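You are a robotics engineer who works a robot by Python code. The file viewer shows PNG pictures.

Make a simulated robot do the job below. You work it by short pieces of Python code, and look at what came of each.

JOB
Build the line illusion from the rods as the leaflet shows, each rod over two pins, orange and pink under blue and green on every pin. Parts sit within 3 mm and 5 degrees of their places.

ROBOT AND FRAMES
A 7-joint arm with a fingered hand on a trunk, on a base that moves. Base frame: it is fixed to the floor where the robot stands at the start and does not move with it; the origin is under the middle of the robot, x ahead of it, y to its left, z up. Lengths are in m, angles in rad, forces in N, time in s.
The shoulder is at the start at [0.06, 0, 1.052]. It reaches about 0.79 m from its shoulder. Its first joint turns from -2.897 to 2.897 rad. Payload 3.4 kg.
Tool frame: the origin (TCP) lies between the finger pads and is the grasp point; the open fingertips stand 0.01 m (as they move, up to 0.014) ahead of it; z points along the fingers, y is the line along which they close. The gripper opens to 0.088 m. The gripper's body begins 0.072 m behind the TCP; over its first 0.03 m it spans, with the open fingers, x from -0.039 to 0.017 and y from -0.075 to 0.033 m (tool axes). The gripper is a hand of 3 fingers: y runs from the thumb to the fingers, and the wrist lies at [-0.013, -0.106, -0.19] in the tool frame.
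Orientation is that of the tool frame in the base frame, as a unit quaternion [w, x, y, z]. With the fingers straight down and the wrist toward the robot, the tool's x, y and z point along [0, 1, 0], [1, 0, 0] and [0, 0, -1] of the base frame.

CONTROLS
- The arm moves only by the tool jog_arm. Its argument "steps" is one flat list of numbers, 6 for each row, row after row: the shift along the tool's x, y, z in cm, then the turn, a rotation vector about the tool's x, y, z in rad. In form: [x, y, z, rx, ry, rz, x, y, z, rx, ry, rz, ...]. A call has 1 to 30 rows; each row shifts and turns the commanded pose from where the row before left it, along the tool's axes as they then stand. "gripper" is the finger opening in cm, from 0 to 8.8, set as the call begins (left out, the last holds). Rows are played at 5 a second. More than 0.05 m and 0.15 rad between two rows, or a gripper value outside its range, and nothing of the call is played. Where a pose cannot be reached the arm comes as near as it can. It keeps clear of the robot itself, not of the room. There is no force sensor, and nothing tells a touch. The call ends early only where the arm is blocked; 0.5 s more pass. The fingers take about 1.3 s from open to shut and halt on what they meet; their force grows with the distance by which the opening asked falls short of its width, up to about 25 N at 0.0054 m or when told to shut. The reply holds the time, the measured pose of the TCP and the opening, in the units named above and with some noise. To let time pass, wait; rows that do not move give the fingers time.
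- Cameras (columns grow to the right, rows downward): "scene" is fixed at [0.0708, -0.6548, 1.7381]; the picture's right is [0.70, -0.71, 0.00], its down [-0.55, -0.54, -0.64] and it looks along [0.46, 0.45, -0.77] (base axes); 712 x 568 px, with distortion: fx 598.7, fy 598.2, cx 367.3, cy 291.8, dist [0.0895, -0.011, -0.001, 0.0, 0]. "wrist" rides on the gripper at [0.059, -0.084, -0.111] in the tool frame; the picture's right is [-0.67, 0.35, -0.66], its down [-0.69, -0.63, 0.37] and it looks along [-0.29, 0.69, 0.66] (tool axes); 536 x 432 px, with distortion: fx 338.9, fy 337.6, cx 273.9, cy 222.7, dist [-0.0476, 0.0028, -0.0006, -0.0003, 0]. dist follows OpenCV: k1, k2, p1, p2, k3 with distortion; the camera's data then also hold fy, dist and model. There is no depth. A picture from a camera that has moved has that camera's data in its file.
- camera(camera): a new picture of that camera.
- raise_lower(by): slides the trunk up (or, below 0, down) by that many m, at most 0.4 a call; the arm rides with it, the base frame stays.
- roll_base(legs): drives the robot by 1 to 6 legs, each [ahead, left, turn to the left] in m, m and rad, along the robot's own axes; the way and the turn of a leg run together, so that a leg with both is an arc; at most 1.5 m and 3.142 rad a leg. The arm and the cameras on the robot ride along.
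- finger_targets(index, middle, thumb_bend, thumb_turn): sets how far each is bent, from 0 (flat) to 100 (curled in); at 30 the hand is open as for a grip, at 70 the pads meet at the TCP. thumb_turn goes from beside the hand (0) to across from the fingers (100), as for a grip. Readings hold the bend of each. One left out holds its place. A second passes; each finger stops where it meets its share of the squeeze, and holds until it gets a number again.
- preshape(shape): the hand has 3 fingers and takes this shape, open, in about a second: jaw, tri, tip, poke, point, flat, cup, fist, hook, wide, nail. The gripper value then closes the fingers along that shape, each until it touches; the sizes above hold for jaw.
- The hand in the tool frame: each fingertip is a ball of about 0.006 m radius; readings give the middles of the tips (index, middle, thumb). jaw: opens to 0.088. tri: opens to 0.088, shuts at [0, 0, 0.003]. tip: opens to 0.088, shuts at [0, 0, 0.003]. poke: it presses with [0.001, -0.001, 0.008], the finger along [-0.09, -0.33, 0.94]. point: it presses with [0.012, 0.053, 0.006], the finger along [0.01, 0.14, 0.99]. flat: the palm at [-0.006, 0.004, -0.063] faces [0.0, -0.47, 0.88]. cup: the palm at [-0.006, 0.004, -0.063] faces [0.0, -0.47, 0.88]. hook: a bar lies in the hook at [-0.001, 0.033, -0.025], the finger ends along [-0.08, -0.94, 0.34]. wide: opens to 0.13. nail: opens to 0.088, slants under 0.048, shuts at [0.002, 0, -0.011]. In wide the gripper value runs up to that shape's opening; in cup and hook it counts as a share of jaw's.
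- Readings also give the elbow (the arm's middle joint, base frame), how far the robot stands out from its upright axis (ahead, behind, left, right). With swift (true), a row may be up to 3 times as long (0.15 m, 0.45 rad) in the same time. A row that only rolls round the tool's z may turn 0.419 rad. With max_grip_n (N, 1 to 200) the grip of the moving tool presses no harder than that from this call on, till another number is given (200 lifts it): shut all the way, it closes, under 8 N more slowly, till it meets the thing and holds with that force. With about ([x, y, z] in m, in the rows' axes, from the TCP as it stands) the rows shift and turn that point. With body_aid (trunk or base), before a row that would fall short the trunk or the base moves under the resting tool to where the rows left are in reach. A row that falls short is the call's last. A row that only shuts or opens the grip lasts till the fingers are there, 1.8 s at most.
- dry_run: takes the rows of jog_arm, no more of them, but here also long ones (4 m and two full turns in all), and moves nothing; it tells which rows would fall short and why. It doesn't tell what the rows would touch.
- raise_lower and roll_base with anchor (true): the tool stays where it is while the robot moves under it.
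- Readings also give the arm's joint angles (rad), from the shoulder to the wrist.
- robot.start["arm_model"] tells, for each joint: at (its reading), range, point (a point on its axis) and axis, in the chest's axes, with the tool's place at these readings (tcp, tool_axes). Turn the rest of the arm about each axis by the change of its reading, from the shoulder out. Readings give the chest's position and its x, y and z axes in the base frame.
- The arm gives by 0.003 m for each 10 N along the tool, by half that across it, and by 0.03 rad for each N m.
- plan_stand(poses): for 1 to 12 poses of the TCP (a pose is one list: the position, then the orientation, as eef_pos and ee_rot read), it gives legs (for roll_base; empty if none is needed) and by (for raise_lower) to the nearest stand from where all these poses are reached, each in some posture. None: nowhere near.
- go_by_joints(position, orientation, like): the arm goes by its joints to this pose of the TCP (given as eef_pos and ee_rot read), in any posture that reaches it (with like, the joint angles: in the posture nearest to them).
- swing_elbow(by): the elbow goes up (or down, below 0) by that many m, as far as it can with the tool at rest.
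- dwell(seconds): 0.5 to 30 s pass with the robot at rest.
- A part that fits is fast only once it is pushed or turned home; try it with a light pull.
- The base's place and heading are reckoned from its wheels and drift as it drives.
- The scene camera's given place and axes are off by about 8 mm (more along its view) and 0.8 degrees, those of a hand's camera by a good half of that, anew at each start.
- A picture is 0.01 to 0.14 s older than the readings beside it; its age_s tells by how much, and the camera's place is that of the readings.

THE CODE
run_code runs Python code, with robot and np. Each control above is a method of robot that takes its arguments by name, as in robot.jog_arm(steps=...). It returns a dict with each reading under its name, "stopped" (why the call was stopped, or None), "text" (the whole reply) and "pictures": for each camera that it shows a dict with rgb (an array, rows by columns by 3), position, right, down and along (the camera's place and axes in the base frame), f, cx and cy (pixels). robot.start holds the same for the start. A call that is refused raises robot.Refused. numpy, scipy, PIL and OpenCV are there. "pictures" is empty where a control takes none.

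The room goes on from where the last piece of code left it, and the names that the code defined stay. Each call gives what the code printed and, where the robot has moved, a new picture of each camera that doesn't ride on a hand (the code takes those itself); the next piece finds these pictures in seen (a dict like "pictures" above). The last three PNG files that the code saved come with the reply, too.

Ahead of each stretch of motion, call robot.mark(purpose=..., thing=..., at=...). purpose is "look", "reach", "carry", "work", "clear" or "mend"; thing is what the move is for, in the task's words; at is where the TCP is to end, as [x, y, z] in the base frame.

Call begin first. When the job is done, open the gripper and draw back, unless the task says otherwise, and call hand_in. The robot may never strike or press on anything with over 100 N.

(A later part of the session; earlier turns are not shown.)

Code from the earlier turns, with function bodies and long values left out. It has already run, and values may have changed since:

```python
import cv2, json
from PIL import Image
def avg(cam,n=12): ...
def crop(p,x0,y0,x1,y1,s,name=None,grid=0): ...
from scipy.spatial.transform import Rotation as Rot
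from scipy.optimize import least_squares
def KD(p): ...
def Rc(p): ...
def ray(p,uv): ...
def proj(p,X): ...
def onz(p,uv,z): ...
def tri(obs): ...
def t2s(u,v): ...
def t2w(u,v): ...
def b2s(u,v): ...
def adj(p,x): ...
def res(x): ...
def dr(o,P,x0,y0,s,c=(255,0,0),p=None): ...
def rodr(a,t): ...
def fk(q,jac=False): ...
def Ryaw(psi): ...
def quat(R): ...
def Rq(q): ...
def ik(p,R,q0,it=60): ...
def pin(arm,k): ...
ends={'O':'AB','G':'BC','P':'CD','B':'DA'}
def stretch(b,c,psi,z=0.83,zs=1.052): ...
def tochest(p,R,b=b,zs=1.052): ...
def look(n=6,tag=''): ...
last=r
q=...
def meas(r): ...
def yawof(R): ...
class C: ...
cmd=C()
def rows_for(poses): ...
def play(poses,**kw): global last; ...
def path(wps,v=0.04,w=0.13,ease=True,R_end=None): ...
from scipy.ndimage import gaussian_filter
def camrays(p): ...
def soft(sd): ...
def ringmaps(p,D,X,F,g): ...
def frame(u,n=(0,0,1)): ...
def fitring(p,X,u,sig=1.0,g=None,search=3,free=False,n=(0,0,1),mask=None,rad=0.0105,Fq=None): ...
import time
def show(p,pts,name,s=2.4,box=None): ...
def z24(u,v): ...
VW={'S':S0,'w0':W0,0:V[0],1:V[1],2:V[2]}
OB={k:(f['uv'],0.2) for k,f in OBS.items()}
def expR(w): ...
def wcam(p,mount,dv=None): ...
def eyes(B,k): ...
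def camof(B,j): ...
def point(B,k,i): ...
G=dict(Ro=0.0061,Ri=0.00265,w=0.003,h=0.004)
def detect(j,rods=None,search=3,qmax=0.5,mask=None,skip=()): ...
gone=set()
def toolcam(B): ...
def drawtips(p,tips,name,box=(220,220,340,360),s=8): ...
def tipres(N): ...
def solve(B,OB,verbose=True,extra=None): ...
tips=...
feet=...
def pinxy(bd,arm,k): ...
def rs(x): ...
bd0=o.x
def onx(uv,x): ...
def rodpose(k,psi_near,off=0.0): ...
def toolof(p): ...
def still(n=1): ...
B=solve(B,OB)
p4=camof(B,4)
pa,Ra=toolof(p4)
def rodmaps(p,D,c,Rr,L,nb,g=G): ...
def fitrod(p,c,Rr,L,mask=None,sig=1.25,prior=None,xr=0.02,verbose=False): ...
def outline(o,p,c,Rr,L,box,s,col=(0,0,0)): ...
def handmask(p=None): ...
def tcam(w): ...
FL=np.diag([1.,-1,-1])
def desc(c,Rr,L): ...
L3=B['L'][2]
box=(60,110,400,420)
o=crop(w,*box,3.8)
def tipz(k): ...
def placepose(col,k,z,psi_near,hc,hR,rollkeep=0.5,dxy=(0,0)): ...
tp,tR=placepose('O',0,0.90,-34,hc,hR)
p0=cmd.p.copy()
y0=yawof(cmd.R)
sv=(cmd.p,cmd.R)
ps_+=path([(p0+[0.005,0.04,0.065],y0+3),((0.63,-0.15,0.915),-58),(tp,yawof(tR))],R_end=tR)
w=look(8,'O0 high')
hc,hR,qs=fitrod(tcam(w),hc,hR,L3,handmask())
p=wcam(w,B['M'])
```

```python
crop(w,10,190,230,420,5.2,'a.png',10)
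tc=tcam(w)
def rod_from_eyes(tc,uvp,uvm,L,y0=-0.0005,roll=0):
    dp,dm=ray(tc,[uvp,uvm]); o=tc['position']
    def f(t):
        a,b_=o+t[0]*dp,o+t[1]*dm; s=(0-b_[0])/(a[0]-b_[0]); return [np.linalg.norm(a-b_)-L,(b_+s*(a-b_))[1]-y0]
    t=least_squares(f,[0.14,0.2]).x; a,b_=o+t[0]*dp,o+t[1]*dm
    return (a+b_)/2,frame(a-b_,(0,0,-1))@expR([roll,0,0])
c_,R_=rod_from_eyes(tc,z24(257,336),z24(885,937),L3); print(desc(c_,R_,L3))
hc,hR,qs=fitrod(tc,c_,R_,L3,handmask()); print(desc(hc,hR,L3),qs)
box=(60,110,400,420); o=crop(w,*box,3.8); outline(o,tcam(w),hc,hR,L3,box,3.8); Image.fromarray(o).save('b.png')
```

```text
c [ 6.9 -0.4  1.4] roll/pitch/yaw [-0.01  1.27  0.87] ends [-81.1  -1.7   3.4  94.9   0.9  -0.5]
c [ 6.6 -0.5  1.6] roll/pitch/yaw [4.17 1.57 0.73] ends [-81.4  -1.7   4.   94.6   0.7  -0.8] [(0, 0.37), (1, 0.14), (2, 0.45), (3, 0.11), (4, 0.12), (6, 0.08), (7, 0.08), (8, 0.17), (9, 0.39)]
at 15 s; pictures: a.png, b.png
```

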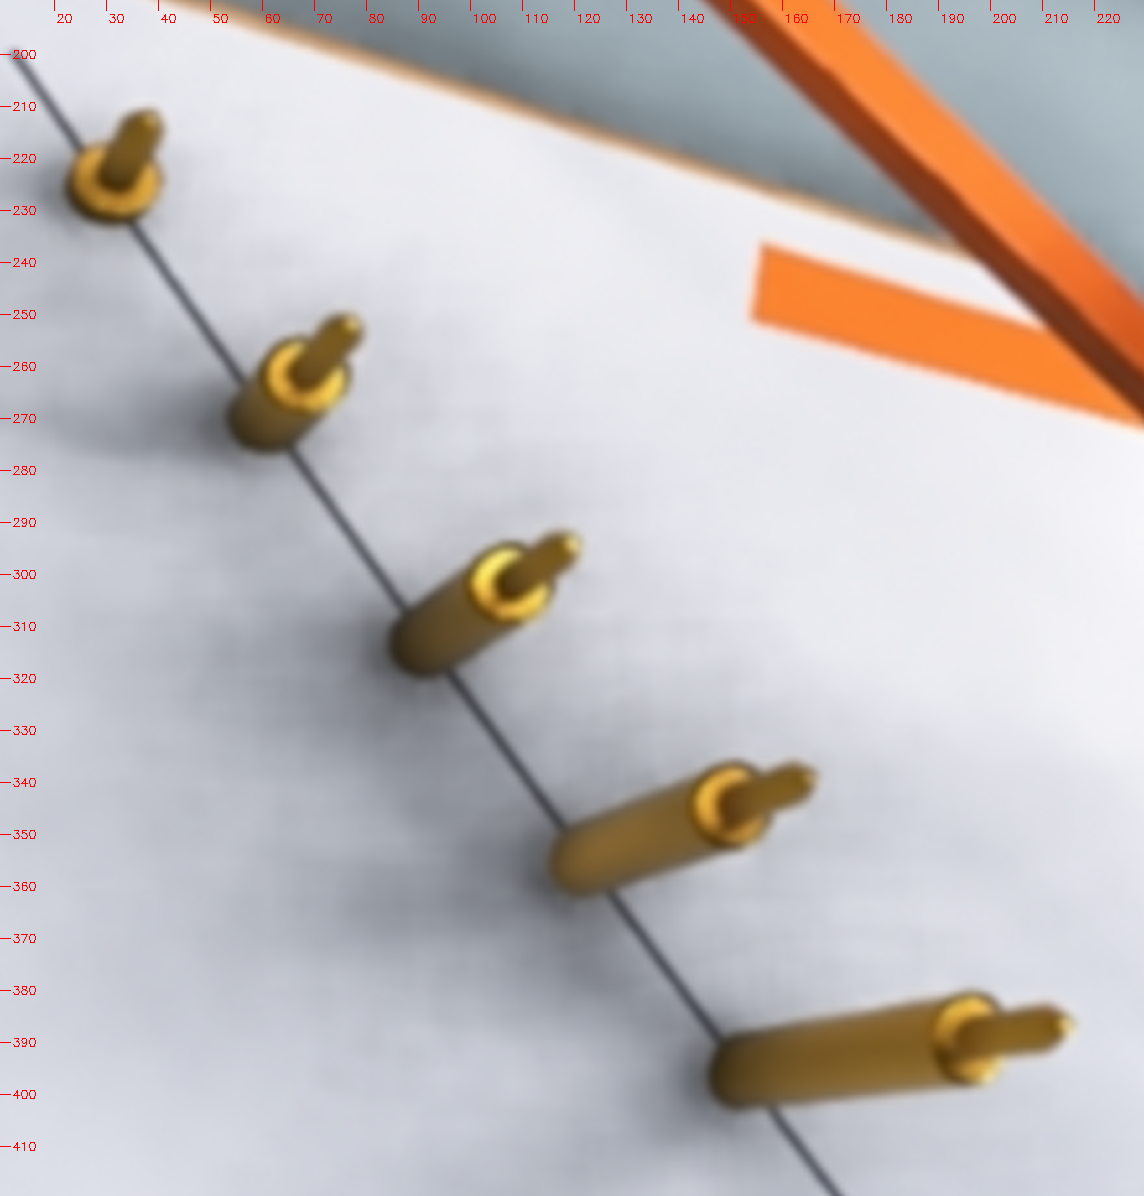

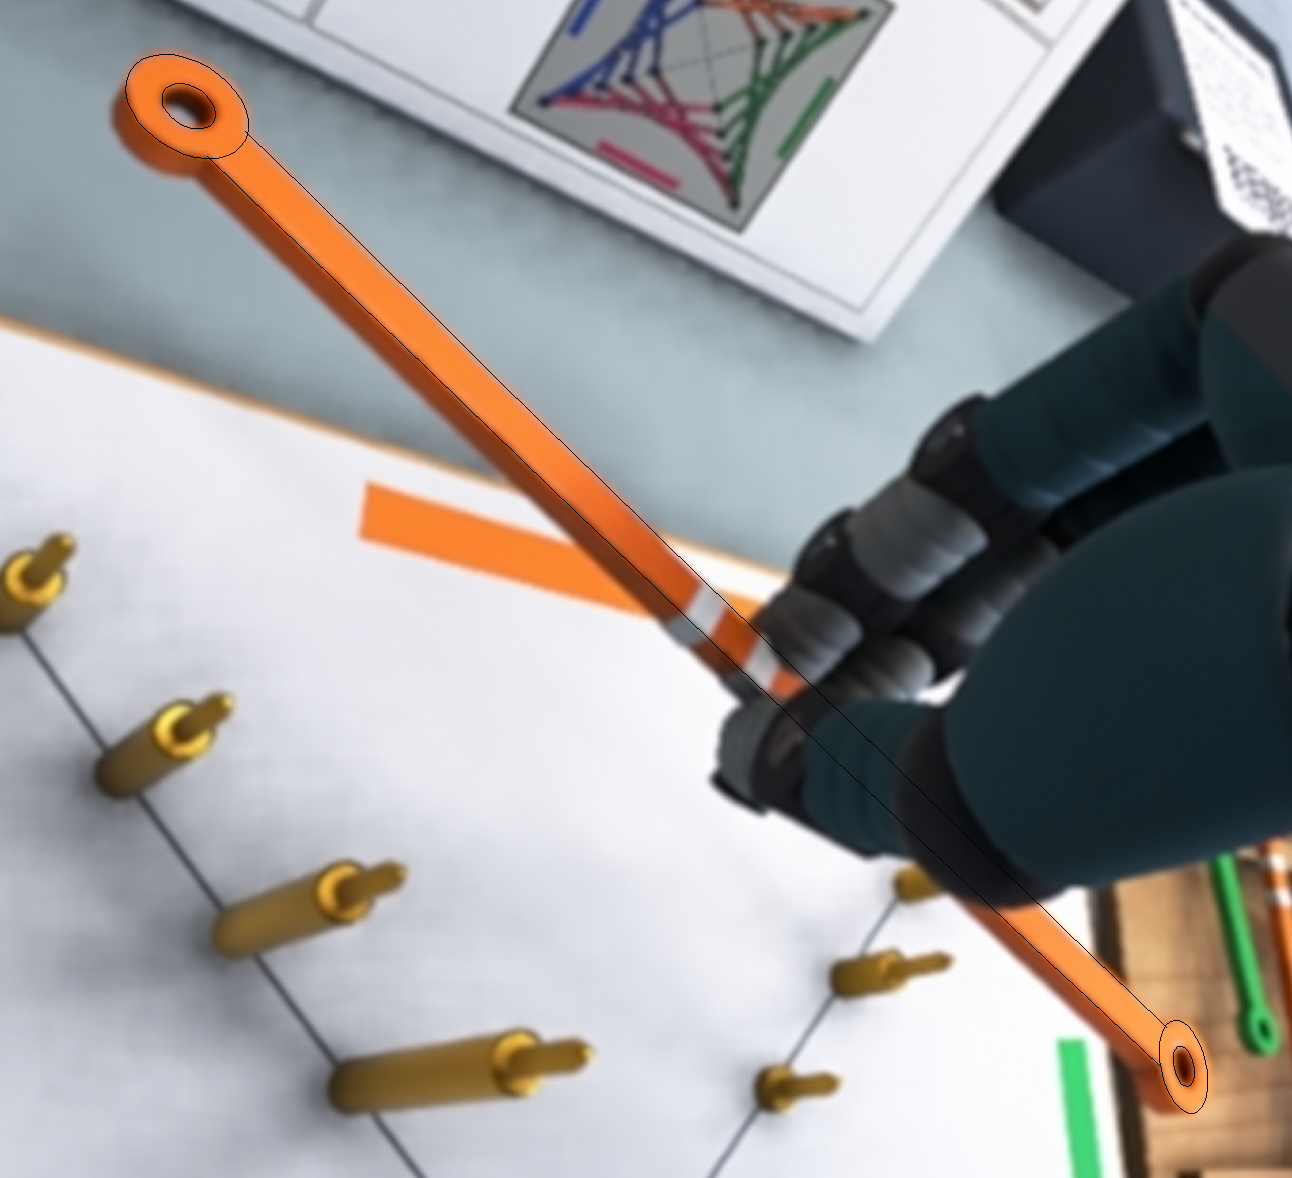

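```python
from scipy.ndimage import map_coordinates
PG=np.array([0.0036,0.0016,0.003,0.0025,0.0005]) # post r, thin r, level-0 shoulder height, cone length, tip radius
placed={}  # (col,k) -> eye centres
def segdist(o,X,a,b_):
    """distance between sight segments o->X (n,3) and the segment a-b, and the share along the sight"""
    d1=X-o; d2=b_-a; r=o-a; A=(d1*d1).sum(1); Bq=d1@d2; Cq=d2@d2; Dq=d1@r; Eq=d2@r
    t=np.clip((A*Eq-Bq*Dq)/(A*Cq-Bq*Bq+1e-15),0,1); s=np.clip((Bq*t-Dq)/A,0,1)
    return np.linalg.norm(o+d1*s[:,None]-a-t[:,None]*d2,axis=1),s
def pinsamples(cp,bd,pg,pins):
    P=[];Nn=[];ID=[]
    for a,k in pins:
        xy=pinxy(bd,a,k); d=np.r_[cp[:2]-xy,0]; d/=np.linalg.norm(d); s=np.array([-d[1],d[0],0]); zs=bd[3]+pg[2]+k*bd[6]; zt=bd[3]+bd[5]+k*bd[6]; c=np.r_[xy,0]; Z=np.array([0,0,1.])
        nrod=sum(1 for (col,kk) in placed if kk==k and a in ends[col])
        def add(X,n,t): P.append(X);Nn.append(n);ID.append((a,k,t))
        for sg in(-1,1):
            for f in np.linspace(0.3,0.95,5):
                if f*0.011>nrod*0.004+0.0025*(nrod>0): add(c+sg*s*pg[1]+Z*(zs+f*(zt-pg[3]-zs)),sg*s,'t')
            for f in np.linspace(0.1,0.8,1+2*k) if k else []:
                if not nrod or f<0.6: add(c+sg*s*pg[0]+Z*(bd[3]+f*(zs-bd[3])),sg*s,'p')
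        for an in(-1,-0.5,0,0.5,1):
            n=d*np.cos(an)+s*np.sin(an)
            if k or not nrod: add(c+n*pg[0]+Z*bd[3],n,'b')
        if not nrod:
            for an in(-2.1,-1.7,1.7,2.1):
                n=d*np.cos(an)+s*np.sin(an); add(c+n*pg[0]+Z*zs,n,'s')
        for i in range(2): add(c-d*pg[4]+Z*zt,-d+Z*0.5,'e')
    return np.array(P),np.array(Nn),ID
def visible(p,P,ID,bd,held,mask):
    uv=proj(p,P); Hh,Ww=p['rgb'].shape[:2]; v=P-p['position']
    ok=(uv[:,0]>5)&(uv[:,0]<Ww-6)&(uv[:,1]>5)&(uv[:,1]<Hh-6)&(v@p['along']>0.6*np.linalg.norm(v,axis=1))
    if mask is not None: ok&=~mask[np.clip(uv[:,1],0,Hh-1).astype(int),np.clip(uv[:,0],0,Ww-1).astype(int)]
    own=np.array([i[0]+str(i[1]) for i in ID]); kind=np.array([i[2] for i in ID])
    for key,e in list(placed.items())+([(None,held)] if held is not None else []):
        mine=np.zeros(len(P),bool) if key is None else np.isin(own,[a+str(key[1]) for a in ends[key[0]]])&np.isin(kind,['t','e'])
        d,s=segdist(p['position'],P,e[0],e[1]); ok&=(d>0.005)|mine
        for q in e: d,s=segdist(p['position'],P,q,q+[0,0,1e-4]); ok&=(d>0.0078)|mine
    for a in 'ABCD':
        for k in range(5):
            xy=pinxy(bd,a,k); d,s=segdist(p['position'],P,np.r_[xy,bd[3]],np.r_[xy,bd[3]+bd[5]+k*bd[6]]); ok&=(d>0.005)|(own==a+str(k))
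    return ok
def edges(p,uv,n,rg):
    t=np.arange(-rg-1,rg+1.01,0.25); tn=np.c_[-n[:,1],n[:,0]]; pr=0
    for w_ in(-0.7,0,0.7):
        Q=uv[:,None]+t[None,:,None]*n[:,None]+w_*tn[:,None]
        pr=pr+np.stack([map_coordinates(p['rgb'][...,c],[Q[...,1],Q[...,0]],order=1,mode='nearest') for c in range(3)],-1)/3
    g=np.linalg.norm(gaussian_filter(pr,(0,2.4,0),order=(0,1,0),mode='nearest'),axis=-1)*4
    gw=g*np.exp(-0.5*(t/(rg*1.0))**2); gw[:,:4]=0; gw[:,-4:]=0; i=gw.argmax(1); ar=np.arange(len(uv))
    for _ in range(3):
        i=np.clip(i+np.argmax(np.c_[g[ar,i-1],g[ar,i],g[ar,i+1]],1)-1,2,len(t)-3)
    a,b_,c=g[ar,i-1],g[ar,i],g[ar,i+1]; off=t[i]+0.25*np.clip(0.5*(a-c)/(a-2*b_+c-1e-9),-1,1)
    return off,(b_>=a)&(b_>=c)&(b_>9)
ALLP=[(a,k) for a in 'ABCD' for k in range(5)]
def nudge(p,x,piv):
    q=dict(p); dR=expR(x[3:6]); q['position']=piv+dR@(p['position']-piv)+x[:3]; q['right'],q['down'],q['along']=(dR@Rc(p)).T; return q
def trackboard(p,held=None,mask=None,rgs=(4,2.5,1.5,1.5),free=False,prior=(0.004,0.01),draw=None):
    bd=B['bd'].copy(); pg=PG.copy(); piv=toolof(p)[0]; x=np.zeros(13 if free else 6)
    def geo(x):
        if not free: return bd,pg
        b2=bd.copy(); b2[5:7]+=x[6:8]; return b2,pg+x[8:]
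    for rg in rgs:
        q=nudge(p,x,piv); P,Nn,ID=pinsamples(q['position'],*geo(x),ALLP); ok=visible(q,P,ID,bd,held,mask)
        uv=proj(q,P); n=proj(q,P+Nn*1e-4)-uv
        side=np.array([i[2] in 'tp' for i in ID]); tz=proj(q,P+[0,0,1e-4])-uv; tz/=np.linalg.norm(tz,axis=1)[:,None]
        n[side]-=(n[side]*tz[side]).sum(1)[:,None]*tz[side]
        arc=np.array([i[2] in 'bs' for i in ID]); ta=proj(q,P+np.cross(Nn,[0,0,1e-4]))-uv; ta/=np.linalg.norm(ta,axis=1)[:,None]+1e-12
        n[arc]-=(n[arc]*ta[arc]).sum(1)[:,None]*ta[arc]; n/=np.linalg.norm(n,axis=1)[:,None]
        ii=np.where(ok)[0]; off,good=edges(q,uv[ii],n[ii],rg); ii=ii[good]; m=uv[ii]+off[good,None]*n[ii]; nn=n[ii]; cp=q['position']
        def rs(z):
            Pz=pinsamples(cp,*geo(z),ALLP)[0][ii] if free else P[ii]
            e=((proj(nudge(p,z,piv),Pz)-m)*nn).sum(1)/0.35; e=e/(1+(e/(0.8*rg))**2)**0.4
            return np.r_[e,z[:6]/np.repeat(prior,3),z[6:]/0.001]
        o=least_squares(rs,x,x_scale=1e-3,method='lm'); x=o.x
    q=nudge(p,x,piv); e=((proj(q,pinsamples(cp,*geo(x),ALLP)[0][ii])-m)*nn).sum(1); cov=np.linalg.inv(o.jac.T@o.jac)
    info=dict(n=len(ii),mad=float(np.median(np.abs(e))),x=x,sd=np.sqrt(np.diag(cov)),pins=sorted({ID[i][:2] for i in ii}),m=m,e=e,geo=geo(x),by={t:round(float(np.median([ee for ee,i in zip(e,ii) if ID[i][2]==t] or [0])),2) for t in 'tpbse'})
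    return q,info
def heldworld(p,hc,hR,L):
    pa,Ra=toolof(p); return np.array([pa+Ra@(hc+s*hR[:,0]*L/2) for s in(-1,1)])
# start from hand-read tips and feet
pts={('A',0):((38,212.5),(31,226)),('A',1):((77,252),(61,269.5)),('A',2):((119.5,294),(91.5,312.5)),('A',3):((165,339),(122.5,355)),('A',4):((215,386.5),(153,395.5)),('B',0):((281,395),(263.5,396)),('B',1):((310,362.5),(284,367))}
def pinpt(N,k,i):
    bd=N['bd']; return np.r_[pinxy(bd,k[0],int(k[1])),bd[3]+(bd[5]+int(k[1])*bd[6] if i=='tip' else 0)]
def bdprior(N):
    d=N['bd'][4]; return np.array([(d*np.sqrt(40)-N['L'][2])/0.0001,(d*np.sqrt(34)-N['L'][1])/0.0001,(d*np.sqrt(32)-N['L'][0])/0.0001])
for (a,k),(t,f) in pts.items(): OB[(5,a+str(k),'tip')]=(np.array(t),1.0); OB[(5,a+str(k),'foot')]=(np.array(f),1.0)
for a in 'ABCD':
    for k in range(5):
        OB[('S',a+str(k),'tip')]=(np.array(b2s(*tips[a][k])),0.5)
        if feet[a][k]: OB[('S',a+str(k),'foot')]=(np.array(b2s(*feet[a][k])),0.4)
gone.add('O3b')
B=solve(B,OB)
p=camof(B,5); q,info=trackboard(p,heldworld(p,hc,hR,L3),handmask(),free=True); print({k:v for k,v in info.items() if k not in 'me'})
show(q,[(m_,(255,0,0) if abs(e_)<0.6 else (0,0,255)) for m_,e_ in zip(info['m'],info['e'])],'a.png',4,(10,190,330,420))
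```

```text
Traceback (most recent call last):
  File "code22", line 91, in <module>
    B=solve(B,OB)
  File "code14", line 36, in solve
    r0=rs(x); J=np.array([(rs(x+1e-6*np.eye(len(x))[i])-r0)/1e-6 for i in range(len(x))]).T
  File "code14", line 27, in rs
    P={o:point(N,*o) for o in pk}
         ~~~~~^^^^^^
  File "code12", line 34, in point
    if k in B['rod']: return eyes(B,k)[i]
                             ~~~~~~~~~^^^
IndexError: only integers, slices (`:`), ellipsis (`...`), numpy.newaxis (`None`) and integer or boolean arrays are valid indices
at 15 s; pictures: none, as the robot has not moved
```

```python
for o_ in list(OB):
    if o_[2] in('tip','foot'): OB[(o_[0],o_[1].lower(),o_[2])]=OB.pop(o_)
def pinpt(N,k,i):
    bd=N['bd']; return np.r_[pinxy(bd,k[0].upper(),int(k[1])),bd[3]+(bd[5]+int(k[1])*bd[6] if i=='tip' else 0)]
B=solve(B,OB)
p=camof(B,5); q,info=trackboard(p,heldworld(p,hc,hR,L3),handmask(),free=True); print({k:v for k,v in info.items() if k not in ('m','e')})
show(q,[(m_,(255,0,0) if abs(e_)<0.6 else (0,0,255)) for m_,e_ in zip(info['m'],info['e'])],'a.png',4,(10,190,330,420))
```

```text
S 77 rms px 0.13 [] 
w0 28 rms px 0.13 [] [ 0.98 -0.91 -0.56 -0.05 -0.1  -0.22]
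0 33 rms px 0.13 [] [-1.34 -1.   -0.17 -0.05  0.06 -0.  ]
1 19 rms px 0.07 [] [ 0.52 -0.53  0.32 -0.01 -0.08 -0.05]
2 11 rms px 0.06 [] [ 0.29  1.14  0.3  -0.01 -0.05 -0.03]
3 5 rms px 0.06 [] [ 1.04  0.93 -0.22  0.04  0.02  0.01]
4 6 rms px 0.04 [] [-0.62  0.36  0.1   0.01  0.04 -0.02]
5 14 rms px 0.46 [] [ 0.21 -0.88 -0.45  0.05 -0.09 -0.01]
chi2 106.76140843674247 tips [-1.  -1.7  0.2  0.3  0.3  0.4  1.2  0.5 -1.2 -1.3  0.9 -0.3]
S [-0.0094  0.0011  0.0138 -0.0182 -0.0006 -0.0028] +- [0.0015 0.0015 0.002  0.0014 0.0015 0.0014]
M [-0.0017 -0.0062 -0.0085  0.0035 -0.0007  0.0068] +- [0.0004 0.0004 0.0009 0.0019 0.0018 0.0017]
z [0.8107 0.8188] +- [0.0007 0.0007]
L [0.1582 0.1631 0.1768] +- [0.0003 0.0003 0.0003]
bd [ 0.6027  0.0729 -0.1261  0.8184  0.028   0.0173  0.0106] +- [0.0008 0.0009 0.0019 0.001  0.     0.0005 0.0002]
{'n': 195, 'mad': 0.10187151450200346, 'x': array([-0.0001, -0.0001,  0.0009,  0.0016,  0.0006,  0.0012,  0.0009,  0.    ,  0.0002,  0.0002,  0.001 , -0.    , -0.0009]), 'sd': array([0.0001, 0.0001, 0.0001, 0.0017, 0.0012, 0.0004, 0.0004, 0.0001, 0.    , 0.    , 0.0003, 0.001 , 0.0002]), 'pins': [('A', 0), ('A', 1), ('A', 2), ('A', 3), ('A', 4), ('B', 0), ('B', 1)], 'geo': (array([ 0.6027,  0.0729, -0.1261,  0.8184,  0.028 ,  0.0183,  0.0106]), array([ 0.0038,  0.0018,  0.004 ,  0.0025, -0.0004])), 'by': {'t': 0.0, 'p': 0.04, 'b': -0.01, 's': -0.01, 'e': -0.01}}
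at 15 s; pictures: a.png
```

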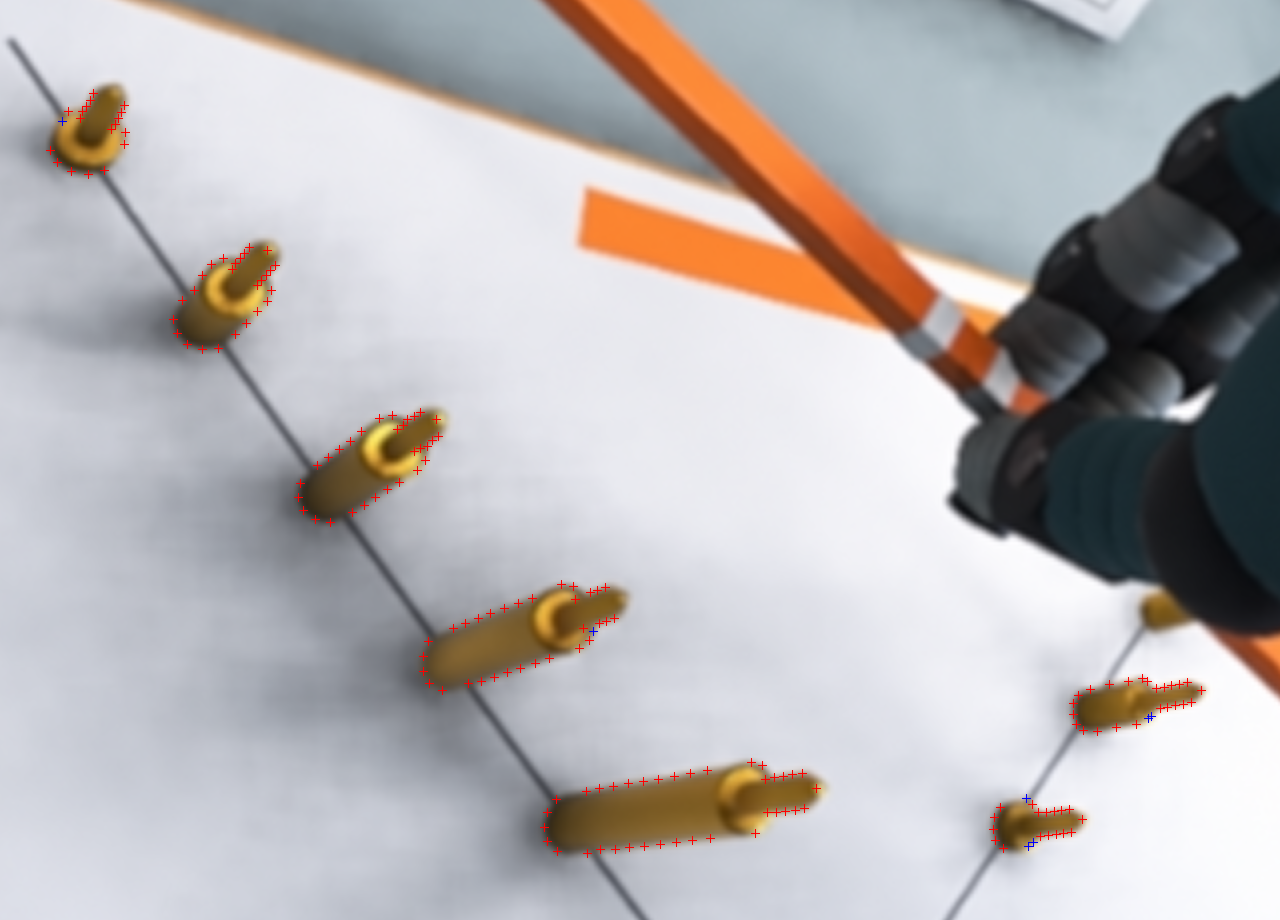

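```python
PG=np.array([0.0038,0.0018,0.004,0.0025,-0.0002])
G.update(Ro=0.00615,Ri=0.0027)
def bdprior(N):
    d=N['bd'][4]; return np.r_[(np.sqrt([32,34,40])*0.028-N['L'])/0.00003,(d-0.028)/0.00001,(N['bd'][5]-0.0184)/0.0001,(N['bd'][6]-0.01055)/0.00007]
B['bd'][4:]=[0.028,0.0184,0.01055]
for o_ in list(OB):
    if o_[0]=='S' and o_[2]=='tip': OB[o_]=(OB[o_][0]-[0,0.3],0.5)
def addboard(j,q,info,sg=0.25):
    for o_ in [o_ for o_ in OB if o_[0]==j and o_[2] in('tip','foot')]: OB.pop(o_)
    for a,k in info['pins']:
        for t in('tip','foot'): OB[(j,a.lower()+str(k),t)]=(proj(q,pinpt(B,a+str(k),t))[0],sg)
p=camof(B,5); q,info=trackboard(p,heldworld(p,hc,hR,L3),handmask()); print(info['n'],info['mad'],info['by']); addboard(5,q,info)
# the orange rod's old sightings stay valid; refit the eyes with the final sizes
B=solve(B,OB); L3=B['L'][2]
hc,hR,qs=fitrod(tcam(w),hc,hR,L3,handmask()); print(desc(hc,hR,L3),qs)
Sn3=avg('scene',10); Sx=camof(B,'S'); box=(280,140,360,240); o=crop(Sn3,*box,11,grid=10)
pa,Ra=toolof(camof(B,5)); tc=toolcam(B)
for uv in ((266,306),(312,327)):
    P=[pa+Ra@onx(uv,x)[0] for x in (-0.005,0,0.005,0.01)]; print(np.array([onx(uv,x)[0] for x in (-0.005,0,0.005,0.01)]))
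    for u_ in proj(Sx,P): cv2.circle(o,tuple(((u_-box[:2]+0.5)*11).astype(int).tolist()),3,(255,0,0),-1)
e=heldworld(camof(B,5),hc,hR,L3)
for u_ in proj(Sx,e): cv2.circle(o,tuple(((u_-box[:2]+0.5)*11).astype(int).tolist()),3,(0,0,255),-1)
Image.fromarray(o).save('a.png')
print(pa-cmd.p,np.degrees(Rot.from_matrix(Ra@cmd.R.T).as_rotvec()))
```

```text
198 0.11962748552884103 {'t': 0.04, 'p': -0.06, 'b': -0.01, 's': -0.39, 'e': 0.08}
S 77 rms px 0.13 [] 
w0 28 rms px 0.13 [] [ 0.67 -0.81 -0.59 -0.07 -0.12 -0.22]
0 33 rms px 0.13 [] [-1.57 -1.08 -0.12 -0.07  0.04 -0.01]
1 19 rms px 0.07 [] [ 0.46 -0.61  0.3  -0.03 -0.08 -0.06]
2 11 rms px 0.06 [] [ 0.29  1.01  0.16 -0.02 -0.05 -0.03]
3 5 rms px 0.06 [] [ 1.06  0.8  -0.39  0.04  0.    0.01]
4 6 rms px 0.04 [] [-0.58  0.23 -0.11  0.01  0.03 -0.02]
5 14 rms px 0.01 [] [ 0.45 -0.33  0.04  0.09 -0.06  0.02]
chi2 103.08152579147843 tips [-0.9 -1.6  0.2  0.3  0.3  0.4  1.2  0.6 -1.2 -1.2  0.9 -0.5]
S [-0.01    0.0015  0.0149 -0.0188 -0.0007 -0.0028] +- [0.0013 0.0014 0.0016 0.0014 0.0015 0.0013]
M [-0.0017 -0.0063 -0.0088  0.0036 -0.001   0.0067] +- [0.0004 0.0004 0.0008 0.0018 0.0017 0.0016]
z [0.8105 0.8187] +- [0.0007 0.0007]
L [0.1584 0.1633 0.1771] +- [0. 0. 0.]
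bd [ 0.6028  0.0736 -0.1262  0.8178  0.028   0.0184  0.0105] +- [0.0008 0.0008 0.0019 0.0009 0.     0.0001 0.0001]
c [ 6.8 -1.1  1.2] roll/pitch/yaw [4.   1.64 0.53] ends [-81.7  -2.    3.7  95.3  -0.2  -1.3] [(0, 0.37), (1, 0.14), (2, 0.45), (3, 0.11), (4, 0.12), (6, 0.08), (7, 0.08), (8, 0.17), (9, 0.39)]
[[-0.005  -0.0008  0.0091]
 [ 0.     -0.0069  0.0002]
 [ 0.005  -0.0131 -0.0086]
 [ 0.01   -0.0192 -0.0175]]
[[-0.005  -0.0207 -0.029 ]
 [ 0.     -0.0254 -0.0352]
 [ 0.005  -0.0301 -0.0414]
 [ 0.01   -0.0349 -0.0476]]
[-0.     -0.0032  0.0002] [-0.022  -0.1162 -0.0351]
at 15 s; pictures: a.png
```

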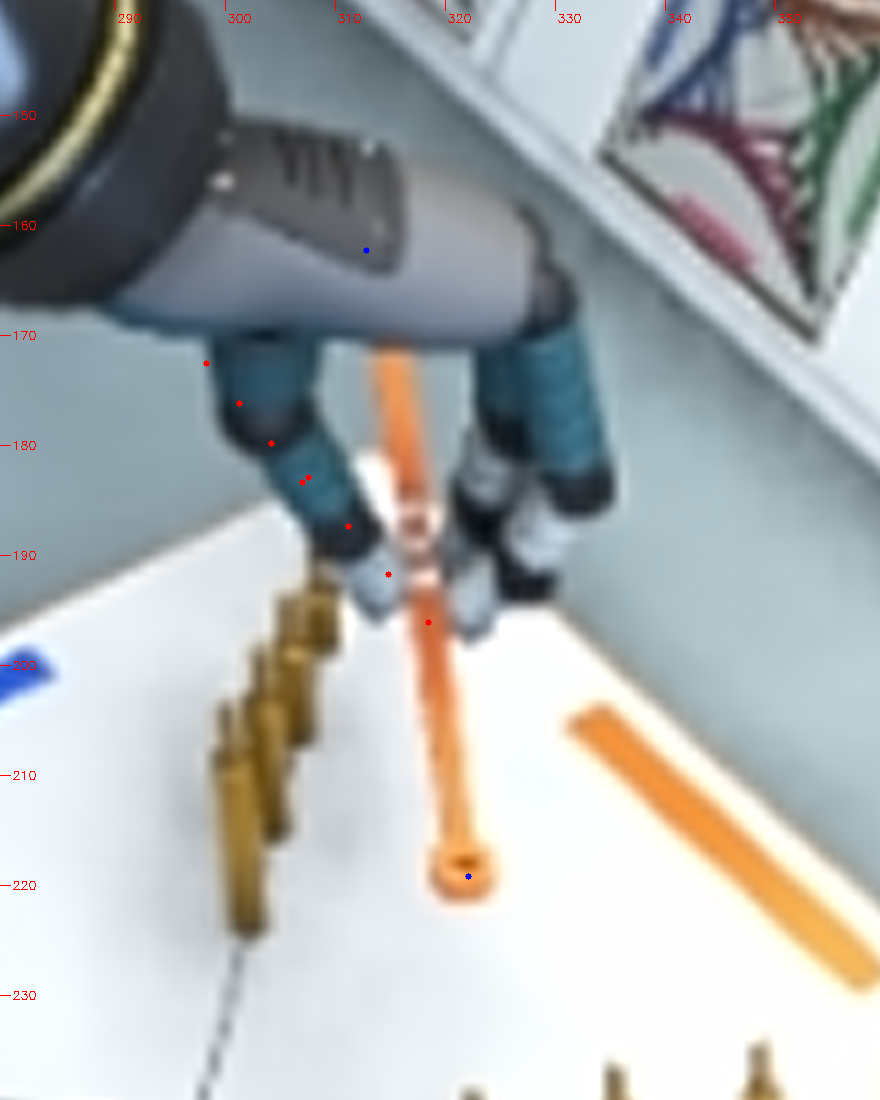

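```python
def corrected(tp,tR,pa,Ra):
    """command that brings the actual pose (pa,Ra) to (tp,tR)"""
    return cmd.p+(tp-pa),tR@Ra.T@cmd.R
def line(p1,R1,v=0.02,w=0.1,n=None,ease=True):
    d=Rot.from_matrix(cmd.R.T@R1).as_rotvec(); L=max(np.linalg.norm(p1-cmd.p)/v,np.linalg.norm(d)/w)
    if n is None: n=max(1,int(np.ceil(L+(0.7 if ease and L>1 else 0))))
    wt=np.ones(n)
    if n>2 and ease: wt[-1]=0.4
    u=np.cumsum(wt)/wt.sum(); return [(cmd.p+(p1-cmd.p)*a,cmd.R@expR(d*a)) for a in u]
def eye_err(q,hc,hR,L,col,k):
    e=heldworld(q,hc,hR,L); out=[]
    for X in e:
        t=min((np.r_[pinxy(B['bd'],a,k),tipz(k)] for a in ends[col]),key=lambda t:np.linalg.norm(t-X)); out.append((X-t)*1000-[0,0,2])
    return np.array(out)
def measure(col,k,L,tag='',name='a.png',n=6,add=False):
    global hc,hR,w,q,pa,Ra,info
    w=look(n,tag); hc,hR,qs=fitrod(tcam(w),hc,hR,L,handmask()); print(' hand:',desc(hc,hR,L),[x[1] for x in qs])
    p=wcam(w,B['M'],np.r_[bias,0,0,0]); q,info=trackboard(p,heldworld(p,hc,hR,L),handmask()); pa,Ra=toolof(q)
    print(' board: n',info['n'],'mad %.2f'%info['mad'],'x',np.r_[info['x'][:3]*1000,np.degrees(info['x'][3:])].round(2),'sd',np.r_[info['sd'][:3]*1000,np.degrees(info['sd'][3:])].round(2),''.join(a+str(k_) for a,k_ in info['pins']))
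    er=eye_err(q,hc,hR,L,col,k); print(' eye - tip (mm; z = gap):',er.round(2).tolist(),' act-cmd',((pa-cmd.p)*1000).round(1),np.degrees(Rot.from_matrix(Ra@cmd.R.T).as_rotvec()).round(2))
    box=(0,80,440,432); o=show(q,[(m_,(255,0,0) if abs(e_)<0.6 else (0,0,255)) for m_,e_ in list(zip(info['m'],info['e']))[::2]],None,2.8,box); outline(o,tcam(w),hc,hR,L,box,2.8); Image.fromarray(o).save(name)
    return er
bias=np.zeros(3)
tp,tR=placepose('O',0,tipz(0)+0.005,-34,hc,hR)
play(line(*corrected(tp,tR,pa,Ra),v=0.02))
er=measure('O',0,L3,'O0 low')
```

```text
t 16.5 at [0.6844 0.0997 0.8427] yaw -33.10 err mm [ 0.8 -0.2  0.2] deg [-0.15 -0.1   0.07] gap 0.0013 stop None
 hand: c [ 7.5 -0.2  2.2] roll/pitch/yaw [3.52 1.18 1.39] ends [-81.   -2.4   4.   96.    2.    0.4] [0.23, 0.32, 0.5, 0.42, 0.13, 0.1, 0.3, 0.1, 0.29]
 board: n 178 mad 0.15 x [-0.01  0.02 -1.49 -0.02 -0.04 -0.13] sd [0.02 0.03 0.06 0.06 0.05 0.02] A0A1A2A3A4B0B1B2
 eye - tip (mm; z = gap): [[0.23, 2.6, 3.29], [2.43, 1.08, 1.12]]  act-cmd [ 0.2 -1.4  0.4] [-0.24 -0.01 -0.05]
at 17 s; pictures: scene, a.png
```

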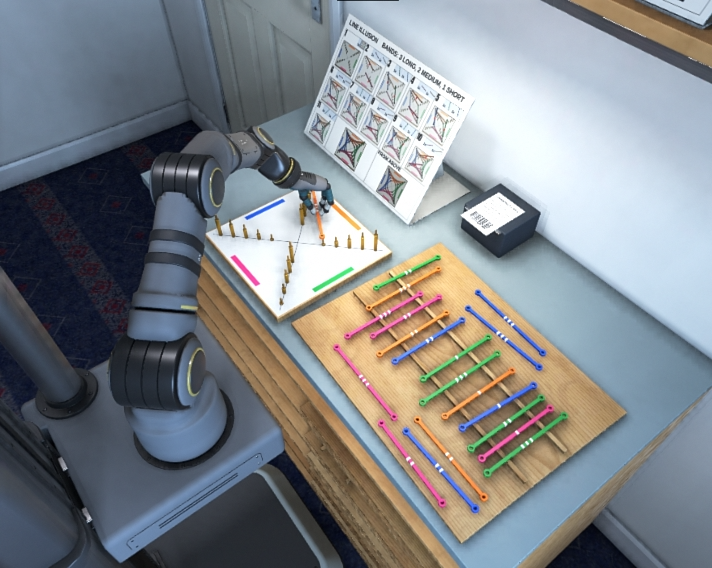

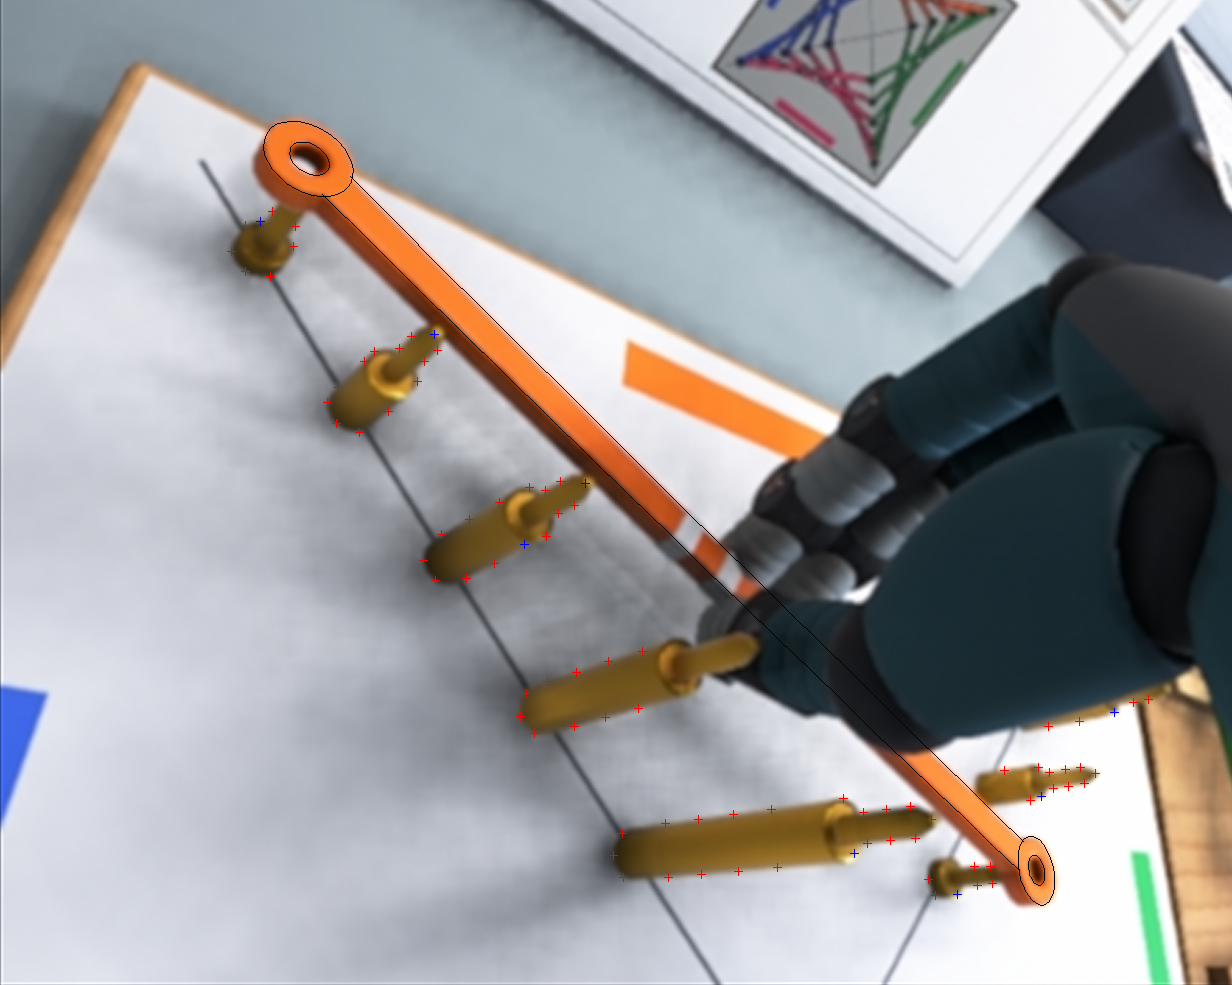

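```python
def bandprofile(p,c,Rr,xs,face='top'):
    o=Rr.T@(p['position']-c); sg=np.sign(o[1]); out=[]
    for t in(-1,0,1):
        loc=np.c_[xs,0*xs+(sg*0.0008+t*0.0007 if face=='top' else sg*0.003),0*xs+(0.002 if face=='top' else t*0.0005)]
        uv=proj(p,c+loc@Rr.T); out.append(np.stack([map_coordinates(p['rgb'][...,ch],[uv[:,1],uv[:,0]],order=1,mode='nearest') for ch in range(3)],-1))
    return np.mean(out,0)
def bandedges(p,c,Rr,col,face):
    xs=np.arange(-0.02,0.02,0.0001); I=bandprofile(p,c,Rr,xs,face); ch={'O':2,'P':1,'G':0,'B':0}[col]
    g=gaussian_filter(I[:,ch],3,order=1); a=np.abs(g); ii=[i for i in range(1,len(xs)-1) if a[i]>a[i-1] and a[i]>=a[i+1] and a[i]>0.4*a.max()]
    return [round(1000*(xs[i]+0.00005*(a[i-1]-a[i+1])/(a[i-1]-2*a[i]+a[i+1])),2) for i in ii]
for j,ks in ((2,['O3b','G3b','P1','G2b','B1']),(3,['G3b','P1']),(4,['O3b','G3b','P1']),(1,['P2b','B2b','O2b'])):
    for k in ks:
        e=eyes(B,k); print(j,k,[bandedges(camof(B,j),e.mean(0),frame(e[1]-e[0]),k[0],f) for f in('top','side')])
for v_ in (VW[5],w):
    print([bandedges(tcam(v_),hc,hR,'O',f) for f in('top','side')])
```

```text
2 O3b [[np.float64(-12.14), np.float64(-7.64), np.float64(-2.15), np.float64(2.39), np.float64(7.88), np.float64(12.45)], [np.float64(-12.06), np.float64(-7.64), np.float64(-2.03), np.float64(2.38), np.float64(7.96), np.float64(12.39)]]
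2 G3b [[np.float64(-12.15), np.float64(-7.67), np.float64(-2.15), np.float64(2.38), np.float64(7.94), np.float64(12.5)], [np.float64(-11.99), np.float64(-7.54), np.float64(-1.92), np.float64(2.43), np.float64(8.18), np.float64(12.49)]]
2 P1 [[np.float64(-2.03), np.float64(2.4)], [np.float64(-2.01), np.float64(2.51)]]
2 G2b [[np.float64(-7.11), np.float64(-2.66), np.float64(2.97), np.float64(7.39)], [np.float64(-6.92), np.float64(-2.61), np.float64(3.18), np.float64(7.44)]]
2 B1 [[np.float64(-1.95), np.float64(2.4)], [np.float64(-1.66), np.float64(2.71)]]
3 G3b [[np.float64(-12.23), np.float64(-7.93), np.float64(-2.24), np.float64(2.01), np.float64(7.82), np.float64(12.03)], [np.float64(-12.48), np.float64(-7.96), np.float64(-2.47), np.float64(2.04), np.float64(7.67), np.float64(12.04)]]
3 P1 [[np.float64(-2.23), np.float64(2.01)], [np.float64(-2.72), np.float64(1.88)]]
4 O3b [[np.float64(-2.26), np.float64(1.84), np.float64(7.8), np.float64(11.98)], [np.float64(-7.06), np.float64(-5.18), np.float64(-2.27), np.float64(2.08), np.float64(7.87), np.float64(12.1)]]
4 G3b [[np.float64(-12.23), np.float64(-8.12), np.float64(-2.19), np.float64(2.02), np.float64(7.78), np.float64(11.97)], [np.float64(-12.49), np.float64(-8.06), np.float64(-2.35), np.float64(2.12), np.float64(7.67), np.float64(12.07)]]
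4 P1 [[np.float64(-2.26), np.float64(1.98)], [np.float64(-2.52), np.float64(1.86)]]
1 P2b [[np.float64(-7.4), np.float64(-2.96), np.float64(2.6), np.float64(7.04)], [np.float64(-6.98), np.float64(-2.86), np.float64(2.96), np.float64(7.16)]]
1 B2b [[np.float64(-7.4), np.float64(-3.03), np.float64(2.66), np.float64(7.24)], [np.float64(-6.99), np.float64(-2.86), np.float64(2.82), np.float64(7.43)]]
1 O2b [[np.float64(-7.2), np.float64(-2.85), np.float64(2.77), np.float64(7.2)], [np.float64(-7.03), np.float64(-2.73), np.float64(3.05), np.float64(7.47)]]
[[np.float64(-2.16), np.float64(2.15), np.float64(7.97), np.float64(12.29)], [np.float64(-5.39), np.float64(2.42), np.float64(8.06), np.float64(12.35)]]
[[np.float64(-2.22), np.float64(2.04), np.float64(7.79), np.float64(12.13)], [np.float64(-10.24), np.float64(-5.43), np.float64(2.3), np.float64(8.07), np.float64(12.23)]]
at 17 s; pictures: none, as the robot has not moved
```

```python
BANDS={1:[0.0],2:[-0.005,0.005],3:[-0.01,0,0.01]}
def bandobs(p,c,Rr,col,nb,mask):
    out=[]; ch={'O':2,'P':1,'G':0,'B':0}[col]; o=Rr.T@(p['position']-c); sg=np.sign(o[1])
    for x0 in BANDS[nb]:
        if (c+Rr[:,0]*x0)[0]<XVIS: continue
        for face in('top','side'):
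            xs=x0+np.arange(-0.005,0.005,0.0001); I=bandprofile(p,c,Rr,xs,face); g=gaussian_filter(I[:,ch],3,order=1,mode='nearest')
            i,j=g.argmax(),g.argmin()
            if not(0<i<99 and 0<j<99): continue
            f=lambda i:xs[i]+0.00005*(g[i-1]-g[i+1])/(g[i-1]-2*g[i]+g[i+1]); a,b_=f(i),f(j)
            if 0.0038<b_-a<0.0048:
                loc=np.array([0,sg*0.0008,0.002]) if face=='top' else np.array([0,sg*0.003,0])
                off=0.0 if face=='top' else 0.00005
                out.append((loc+[x0,0,0],proj(p,c+Rr@(loc+[(a+b_)/2-off,0,0]))[0],0.2 if face=='top' else 0.3))
    return out
XVIS=0.0085
def inhand(w,c,Rr,col,nb,y0=-0.0005,sy=0.001,mask=None):
    L=B['L'][nb-1]; tc=tcam(w); c,Rr,qs=fitrod(tc,c,Rr,L,handmask() if mask is None else mask)
    bo=bandobs(tc,c,Rr,col,nb,None); e0=np.array([c-Rr[:,0]*L/2,c+Rr[:,0]*L/2]); uv0=proj(tc,e0); t=(uv0[1]-uv0[0])/np.linalg.norm(uv0[1]-uv0[0])
    def rs(x):
        cc=c+x[:3]; RR=Rr@expR([0,x[3],x[4]]); e=np.array([cc-RR[:,0]*L/2,cc+RR[:,0]*L/2])
        r=list((proj(tc,e)-uv0).ravel()/0.1)+[np.linalg.norm(e[1]-tc['position'])/0.001-np.linalg.norm(e0[1]-tc['position'])/0.001]
        r.append(((cc-RR[:,0]*cc[0])[1]-y0)/sy)
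        return r+[(proj(tc,cc+RR@l)[0]-m)@t/s for l,m,s in bo]
    o=least_squares(rs,np.zeros(5),x_scale=1e-3); x=o.x
    return c+x[:3],Rr@expR([0,x[3],x[4]]),dict(q=[a[1] for a in qs],bands=len(bo),res=o.fun[4:].round(1).tolist(),uv=uv0.round(1).ravel().tolist())
for v_ in (VW[4],VW[5],w):
    c_,R_,i_=inhand(v_,hc if v_ is not VW[4] else np.array([0.007,0,0.003]),hR if v_ is not VW[4] else FL,'O',3); print(desc(c_,R_,L3),i_)
def measure(col,k,tag='',name='a.png',n=6,p0=None):
    global hc,hR,w,q,pa,Ra,info
    nb=[3,2,1,2,3][k]; L=B['L'][nb-1]
    w=look(n,tag); hc,hR,ii=inhand(w,hc,hR,col,nb); print(' hand:',desc(hc,hR,L),ii)
    p=wcam(w,B['M'],np.r_[bias,0,0,0]); q,info=trackboard(p,heldworld(p,hc,hR,L),handmask()); pa,Ra=toolof(q)
    print(' board: n',info['n'],'mad %.2f'%info['mad'],'x',np.r_[info['x'][:3]*1000,np.degrees(info['x'][3:])].round(2),'sd',np.r_[info['sd'][:3]*1000,np.degrees(info['sd'][3:])].round(2),''.join(a+str(k_) for a,k_ in info['pins']))
    er=eye_err(q,hc,hR,L,col,k); print(' eye - tip (mm; z = gap):',er.round(2).tolist(),' act-cmd',((pa-cmd.p)*1000).round(1),np.degrees(Rot.from_matrix(Ra@cmd.R.T).as_rotvec()).round(2))
    box=(0,80,440,432); o=show(q,[(m_,(255,0,0) if abs(e_)<0.6 else (0,0,255)) for m_,e_ in list(zip(info['m'],info['e']))[::2]],None,2.8,box); outline(o,tcam(w),hc,hR,L,box,2.8); Image.fromarray(o).save(name)
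    return er
hc,hR=c_,R_; print(eye_err(q,hc,hR,L3,'O',0))
tp,tR=placepose('O',0,tipz(0)+0.0035,-34,hc,hR)
play(line(*corrected(tp,tR,pa,Ra)))
er=measure('O',0,'O0 low2')
```

```text
c [ 7.2 -0.6  3. ] roll/pitch/yaw [ 0.25 -0.19 -0.03] ends [-81.3  -0.6   2.7  95.8  -0.7   3.3] {'q': [0.35, 0.22, 0.21, 0.71, 0.55, 0.11, 0.14, 0.3, 0.18], 'bands': 2, 'res': [3.4, -0.1, -0.4, -0.6], 'uv': [369.3, 387.5, 101.6, 146.3]}
c [ 7.5 -0.2  2.3] roll/pitch/yaw [3.43 0.58 1.37] ends [-81.   -2.4   3.1  96.    1.9   1.4] {'q': [0.38, 0.14, 0.45, 0.11, 0.12, 0.07, 0.07, 0.15, 0.39], 'bands': 2, 'res': [1.9, 0.1, 0.0, -0.8], 'uv': [367.9, 390.4, 107.2, 140.3]}
c [ 7.5 -0.2  2.2] roll/pitch/yaw [3.52 1.18 1.39] ends [-81.   -2.4   4.   96.    2.    0.4] {'q': [0.23, 0.33, 0.5, 0.42, 0.13, 0.1, 0.3, 0.1, 0.29], 'bands': 2, 'res': [-0.0, 0.1, 0.5, -0.7], 'uv': [366.6, 390.6, 108.2, 139.0]}
[[0.2331 2.6016 3.2868]
 [2.4341 1.0803 1.1233]]
t 17.3 at [0.6835 0.0982 0.8411] yaw -32.50 err mm [ 1.1  0.2 -0.6] deg [-0.03  0.15 -0.18] gap 0.0013 stop None
 hand: c [ 7.5 -0.3  2.3] roll/pitch/yaw [4.15 0.62 1.33] ends [-81.   -2.4   3.2  96.    1.8   1.4] {'q': [0.23, 0.34, 0.44, 0.37, 0.36, 0.11, 0.28, 0.1, 0.33], 'bands': 2, 'res': [1.1, 0.1, 0.1, -0.6], 'uv': [367.8, 390.5, 107.1, 140.4]}
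 board: n 177 mad 0.15 x [-0.56 -0.51 -1.53  0.08  0.01 -0.06] sd [0.02 0.04 0.06 0.06 0.05 0.02] A0A1A2A3A4B0B1B2
 eye - tip (mm; z = gap): [[0.02, 0.96, 1.58], [0.39, 0.69, -0.19]]  act-cmd [ 0.4 -0.6 -0.3] [-0.15  0.14 -0.25]
at 17 s; pictures: scene, a.png
```

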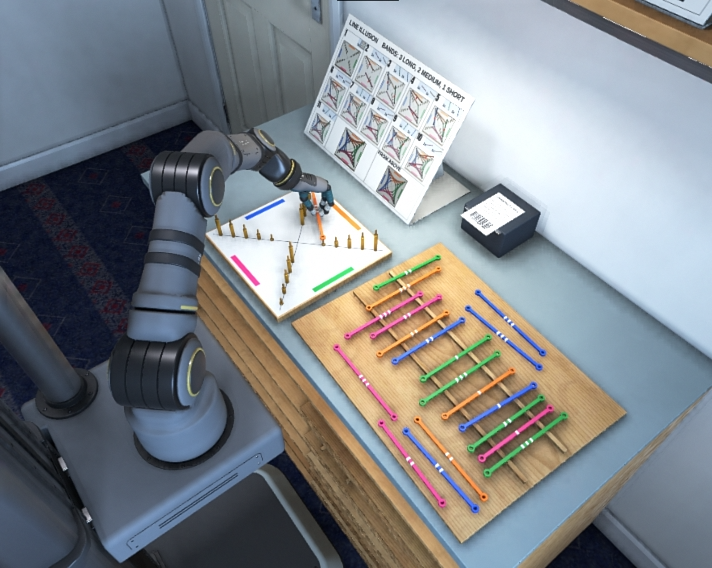

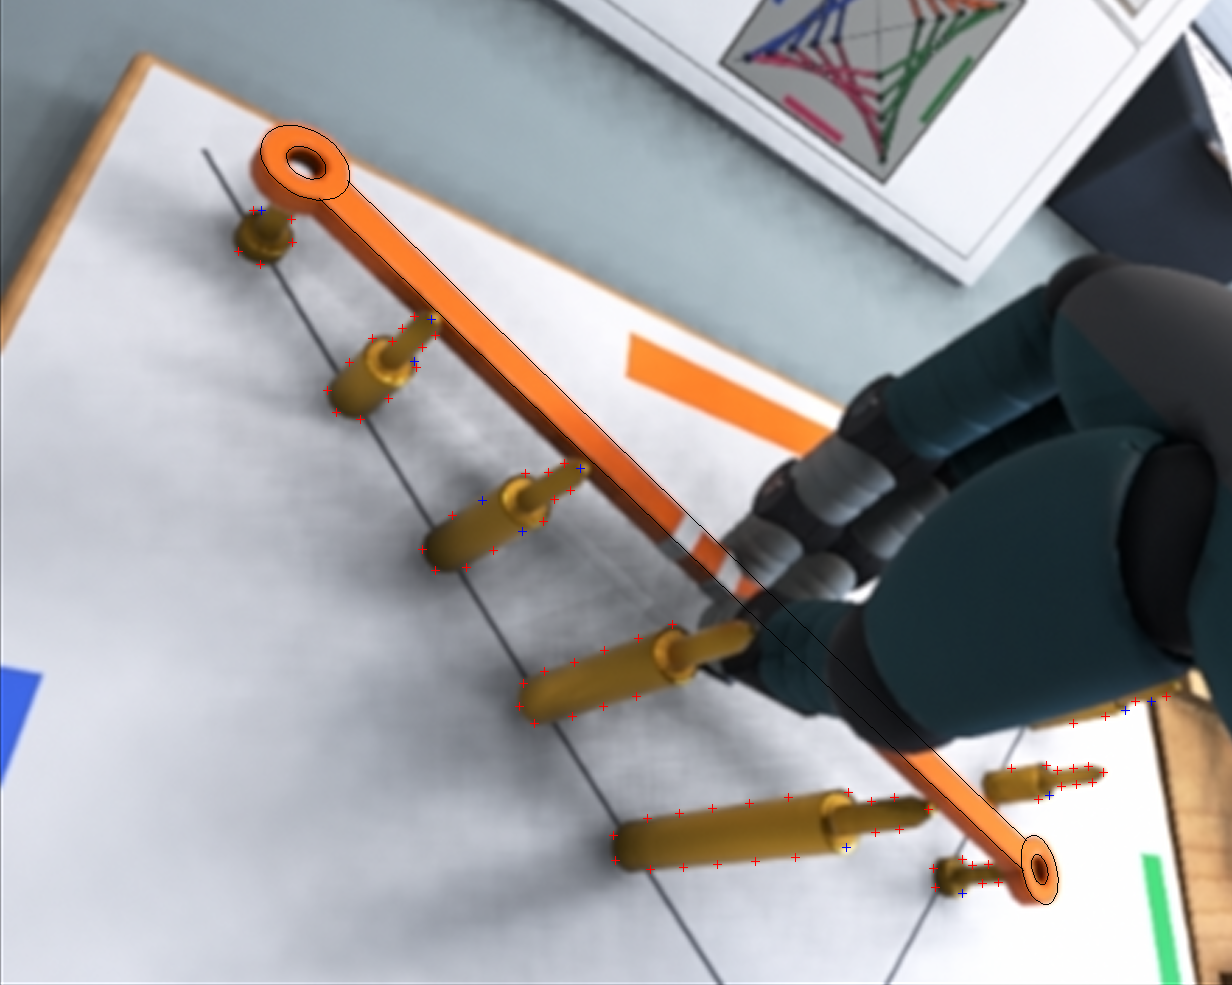

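```python
tp,tR=placepose('O',0,B['bd'][3]+0.0115,-34,hc,hR)
cp_,cR_=corrected(tp,tR,pa,Ra); print(cp_-cmd.p); cR_=cmd.R
p0=cmd.p.copy(); d=cp_-p0
play([(p0+d*[1,1,0.15],cR_),(p0+d*[1,1,0.5],cR_),(cp_,cR_)])
er=measure('O',0,'O0 in')
```

```text
[-0.0002 -0.0008 -0.0097]
t 18.3 at [0.683  0.0959 0.8323] yaw -32.50 err mm [ 0.9 -1.3  0.3] deg [-0.03  0.15 -0.18] gap 0.0013 stop None
 hand: c [ 7.6 -0.3  1.8] roll/pitch/yaw [5.96 3.66 1.05] ends [-80.8  -2.2   7.3  95.9   1.6  -3.8] {'q': [0.24, 0.39, 0.7, 0.61, 0.57, 0.36, 0.22, 0.22, 0.41], 'bands': 2, 'res': [5.2, 0.0, -0.7, -1.1], 'uv': [361.2, 390.4, 111.0, 133.7]}
 board: n 157 mad 0.16 x [ 1.1  -0.01 -0.26  0.08 -0.06 -0.03] sd [0.02 0.04 0.06 0.06 0.05 0.02] A0A1A2A3A4B0B1B2
 eye - tip (mm; z = gap): [[0.13, -0.96, -12.45], [-0.2, -0.94, -4.78]]  act-cmd [ 0.4 -1.7 -0.4] [-0.12  0.12 -0.21]
at 18 s; pictures: scene, a.png
```

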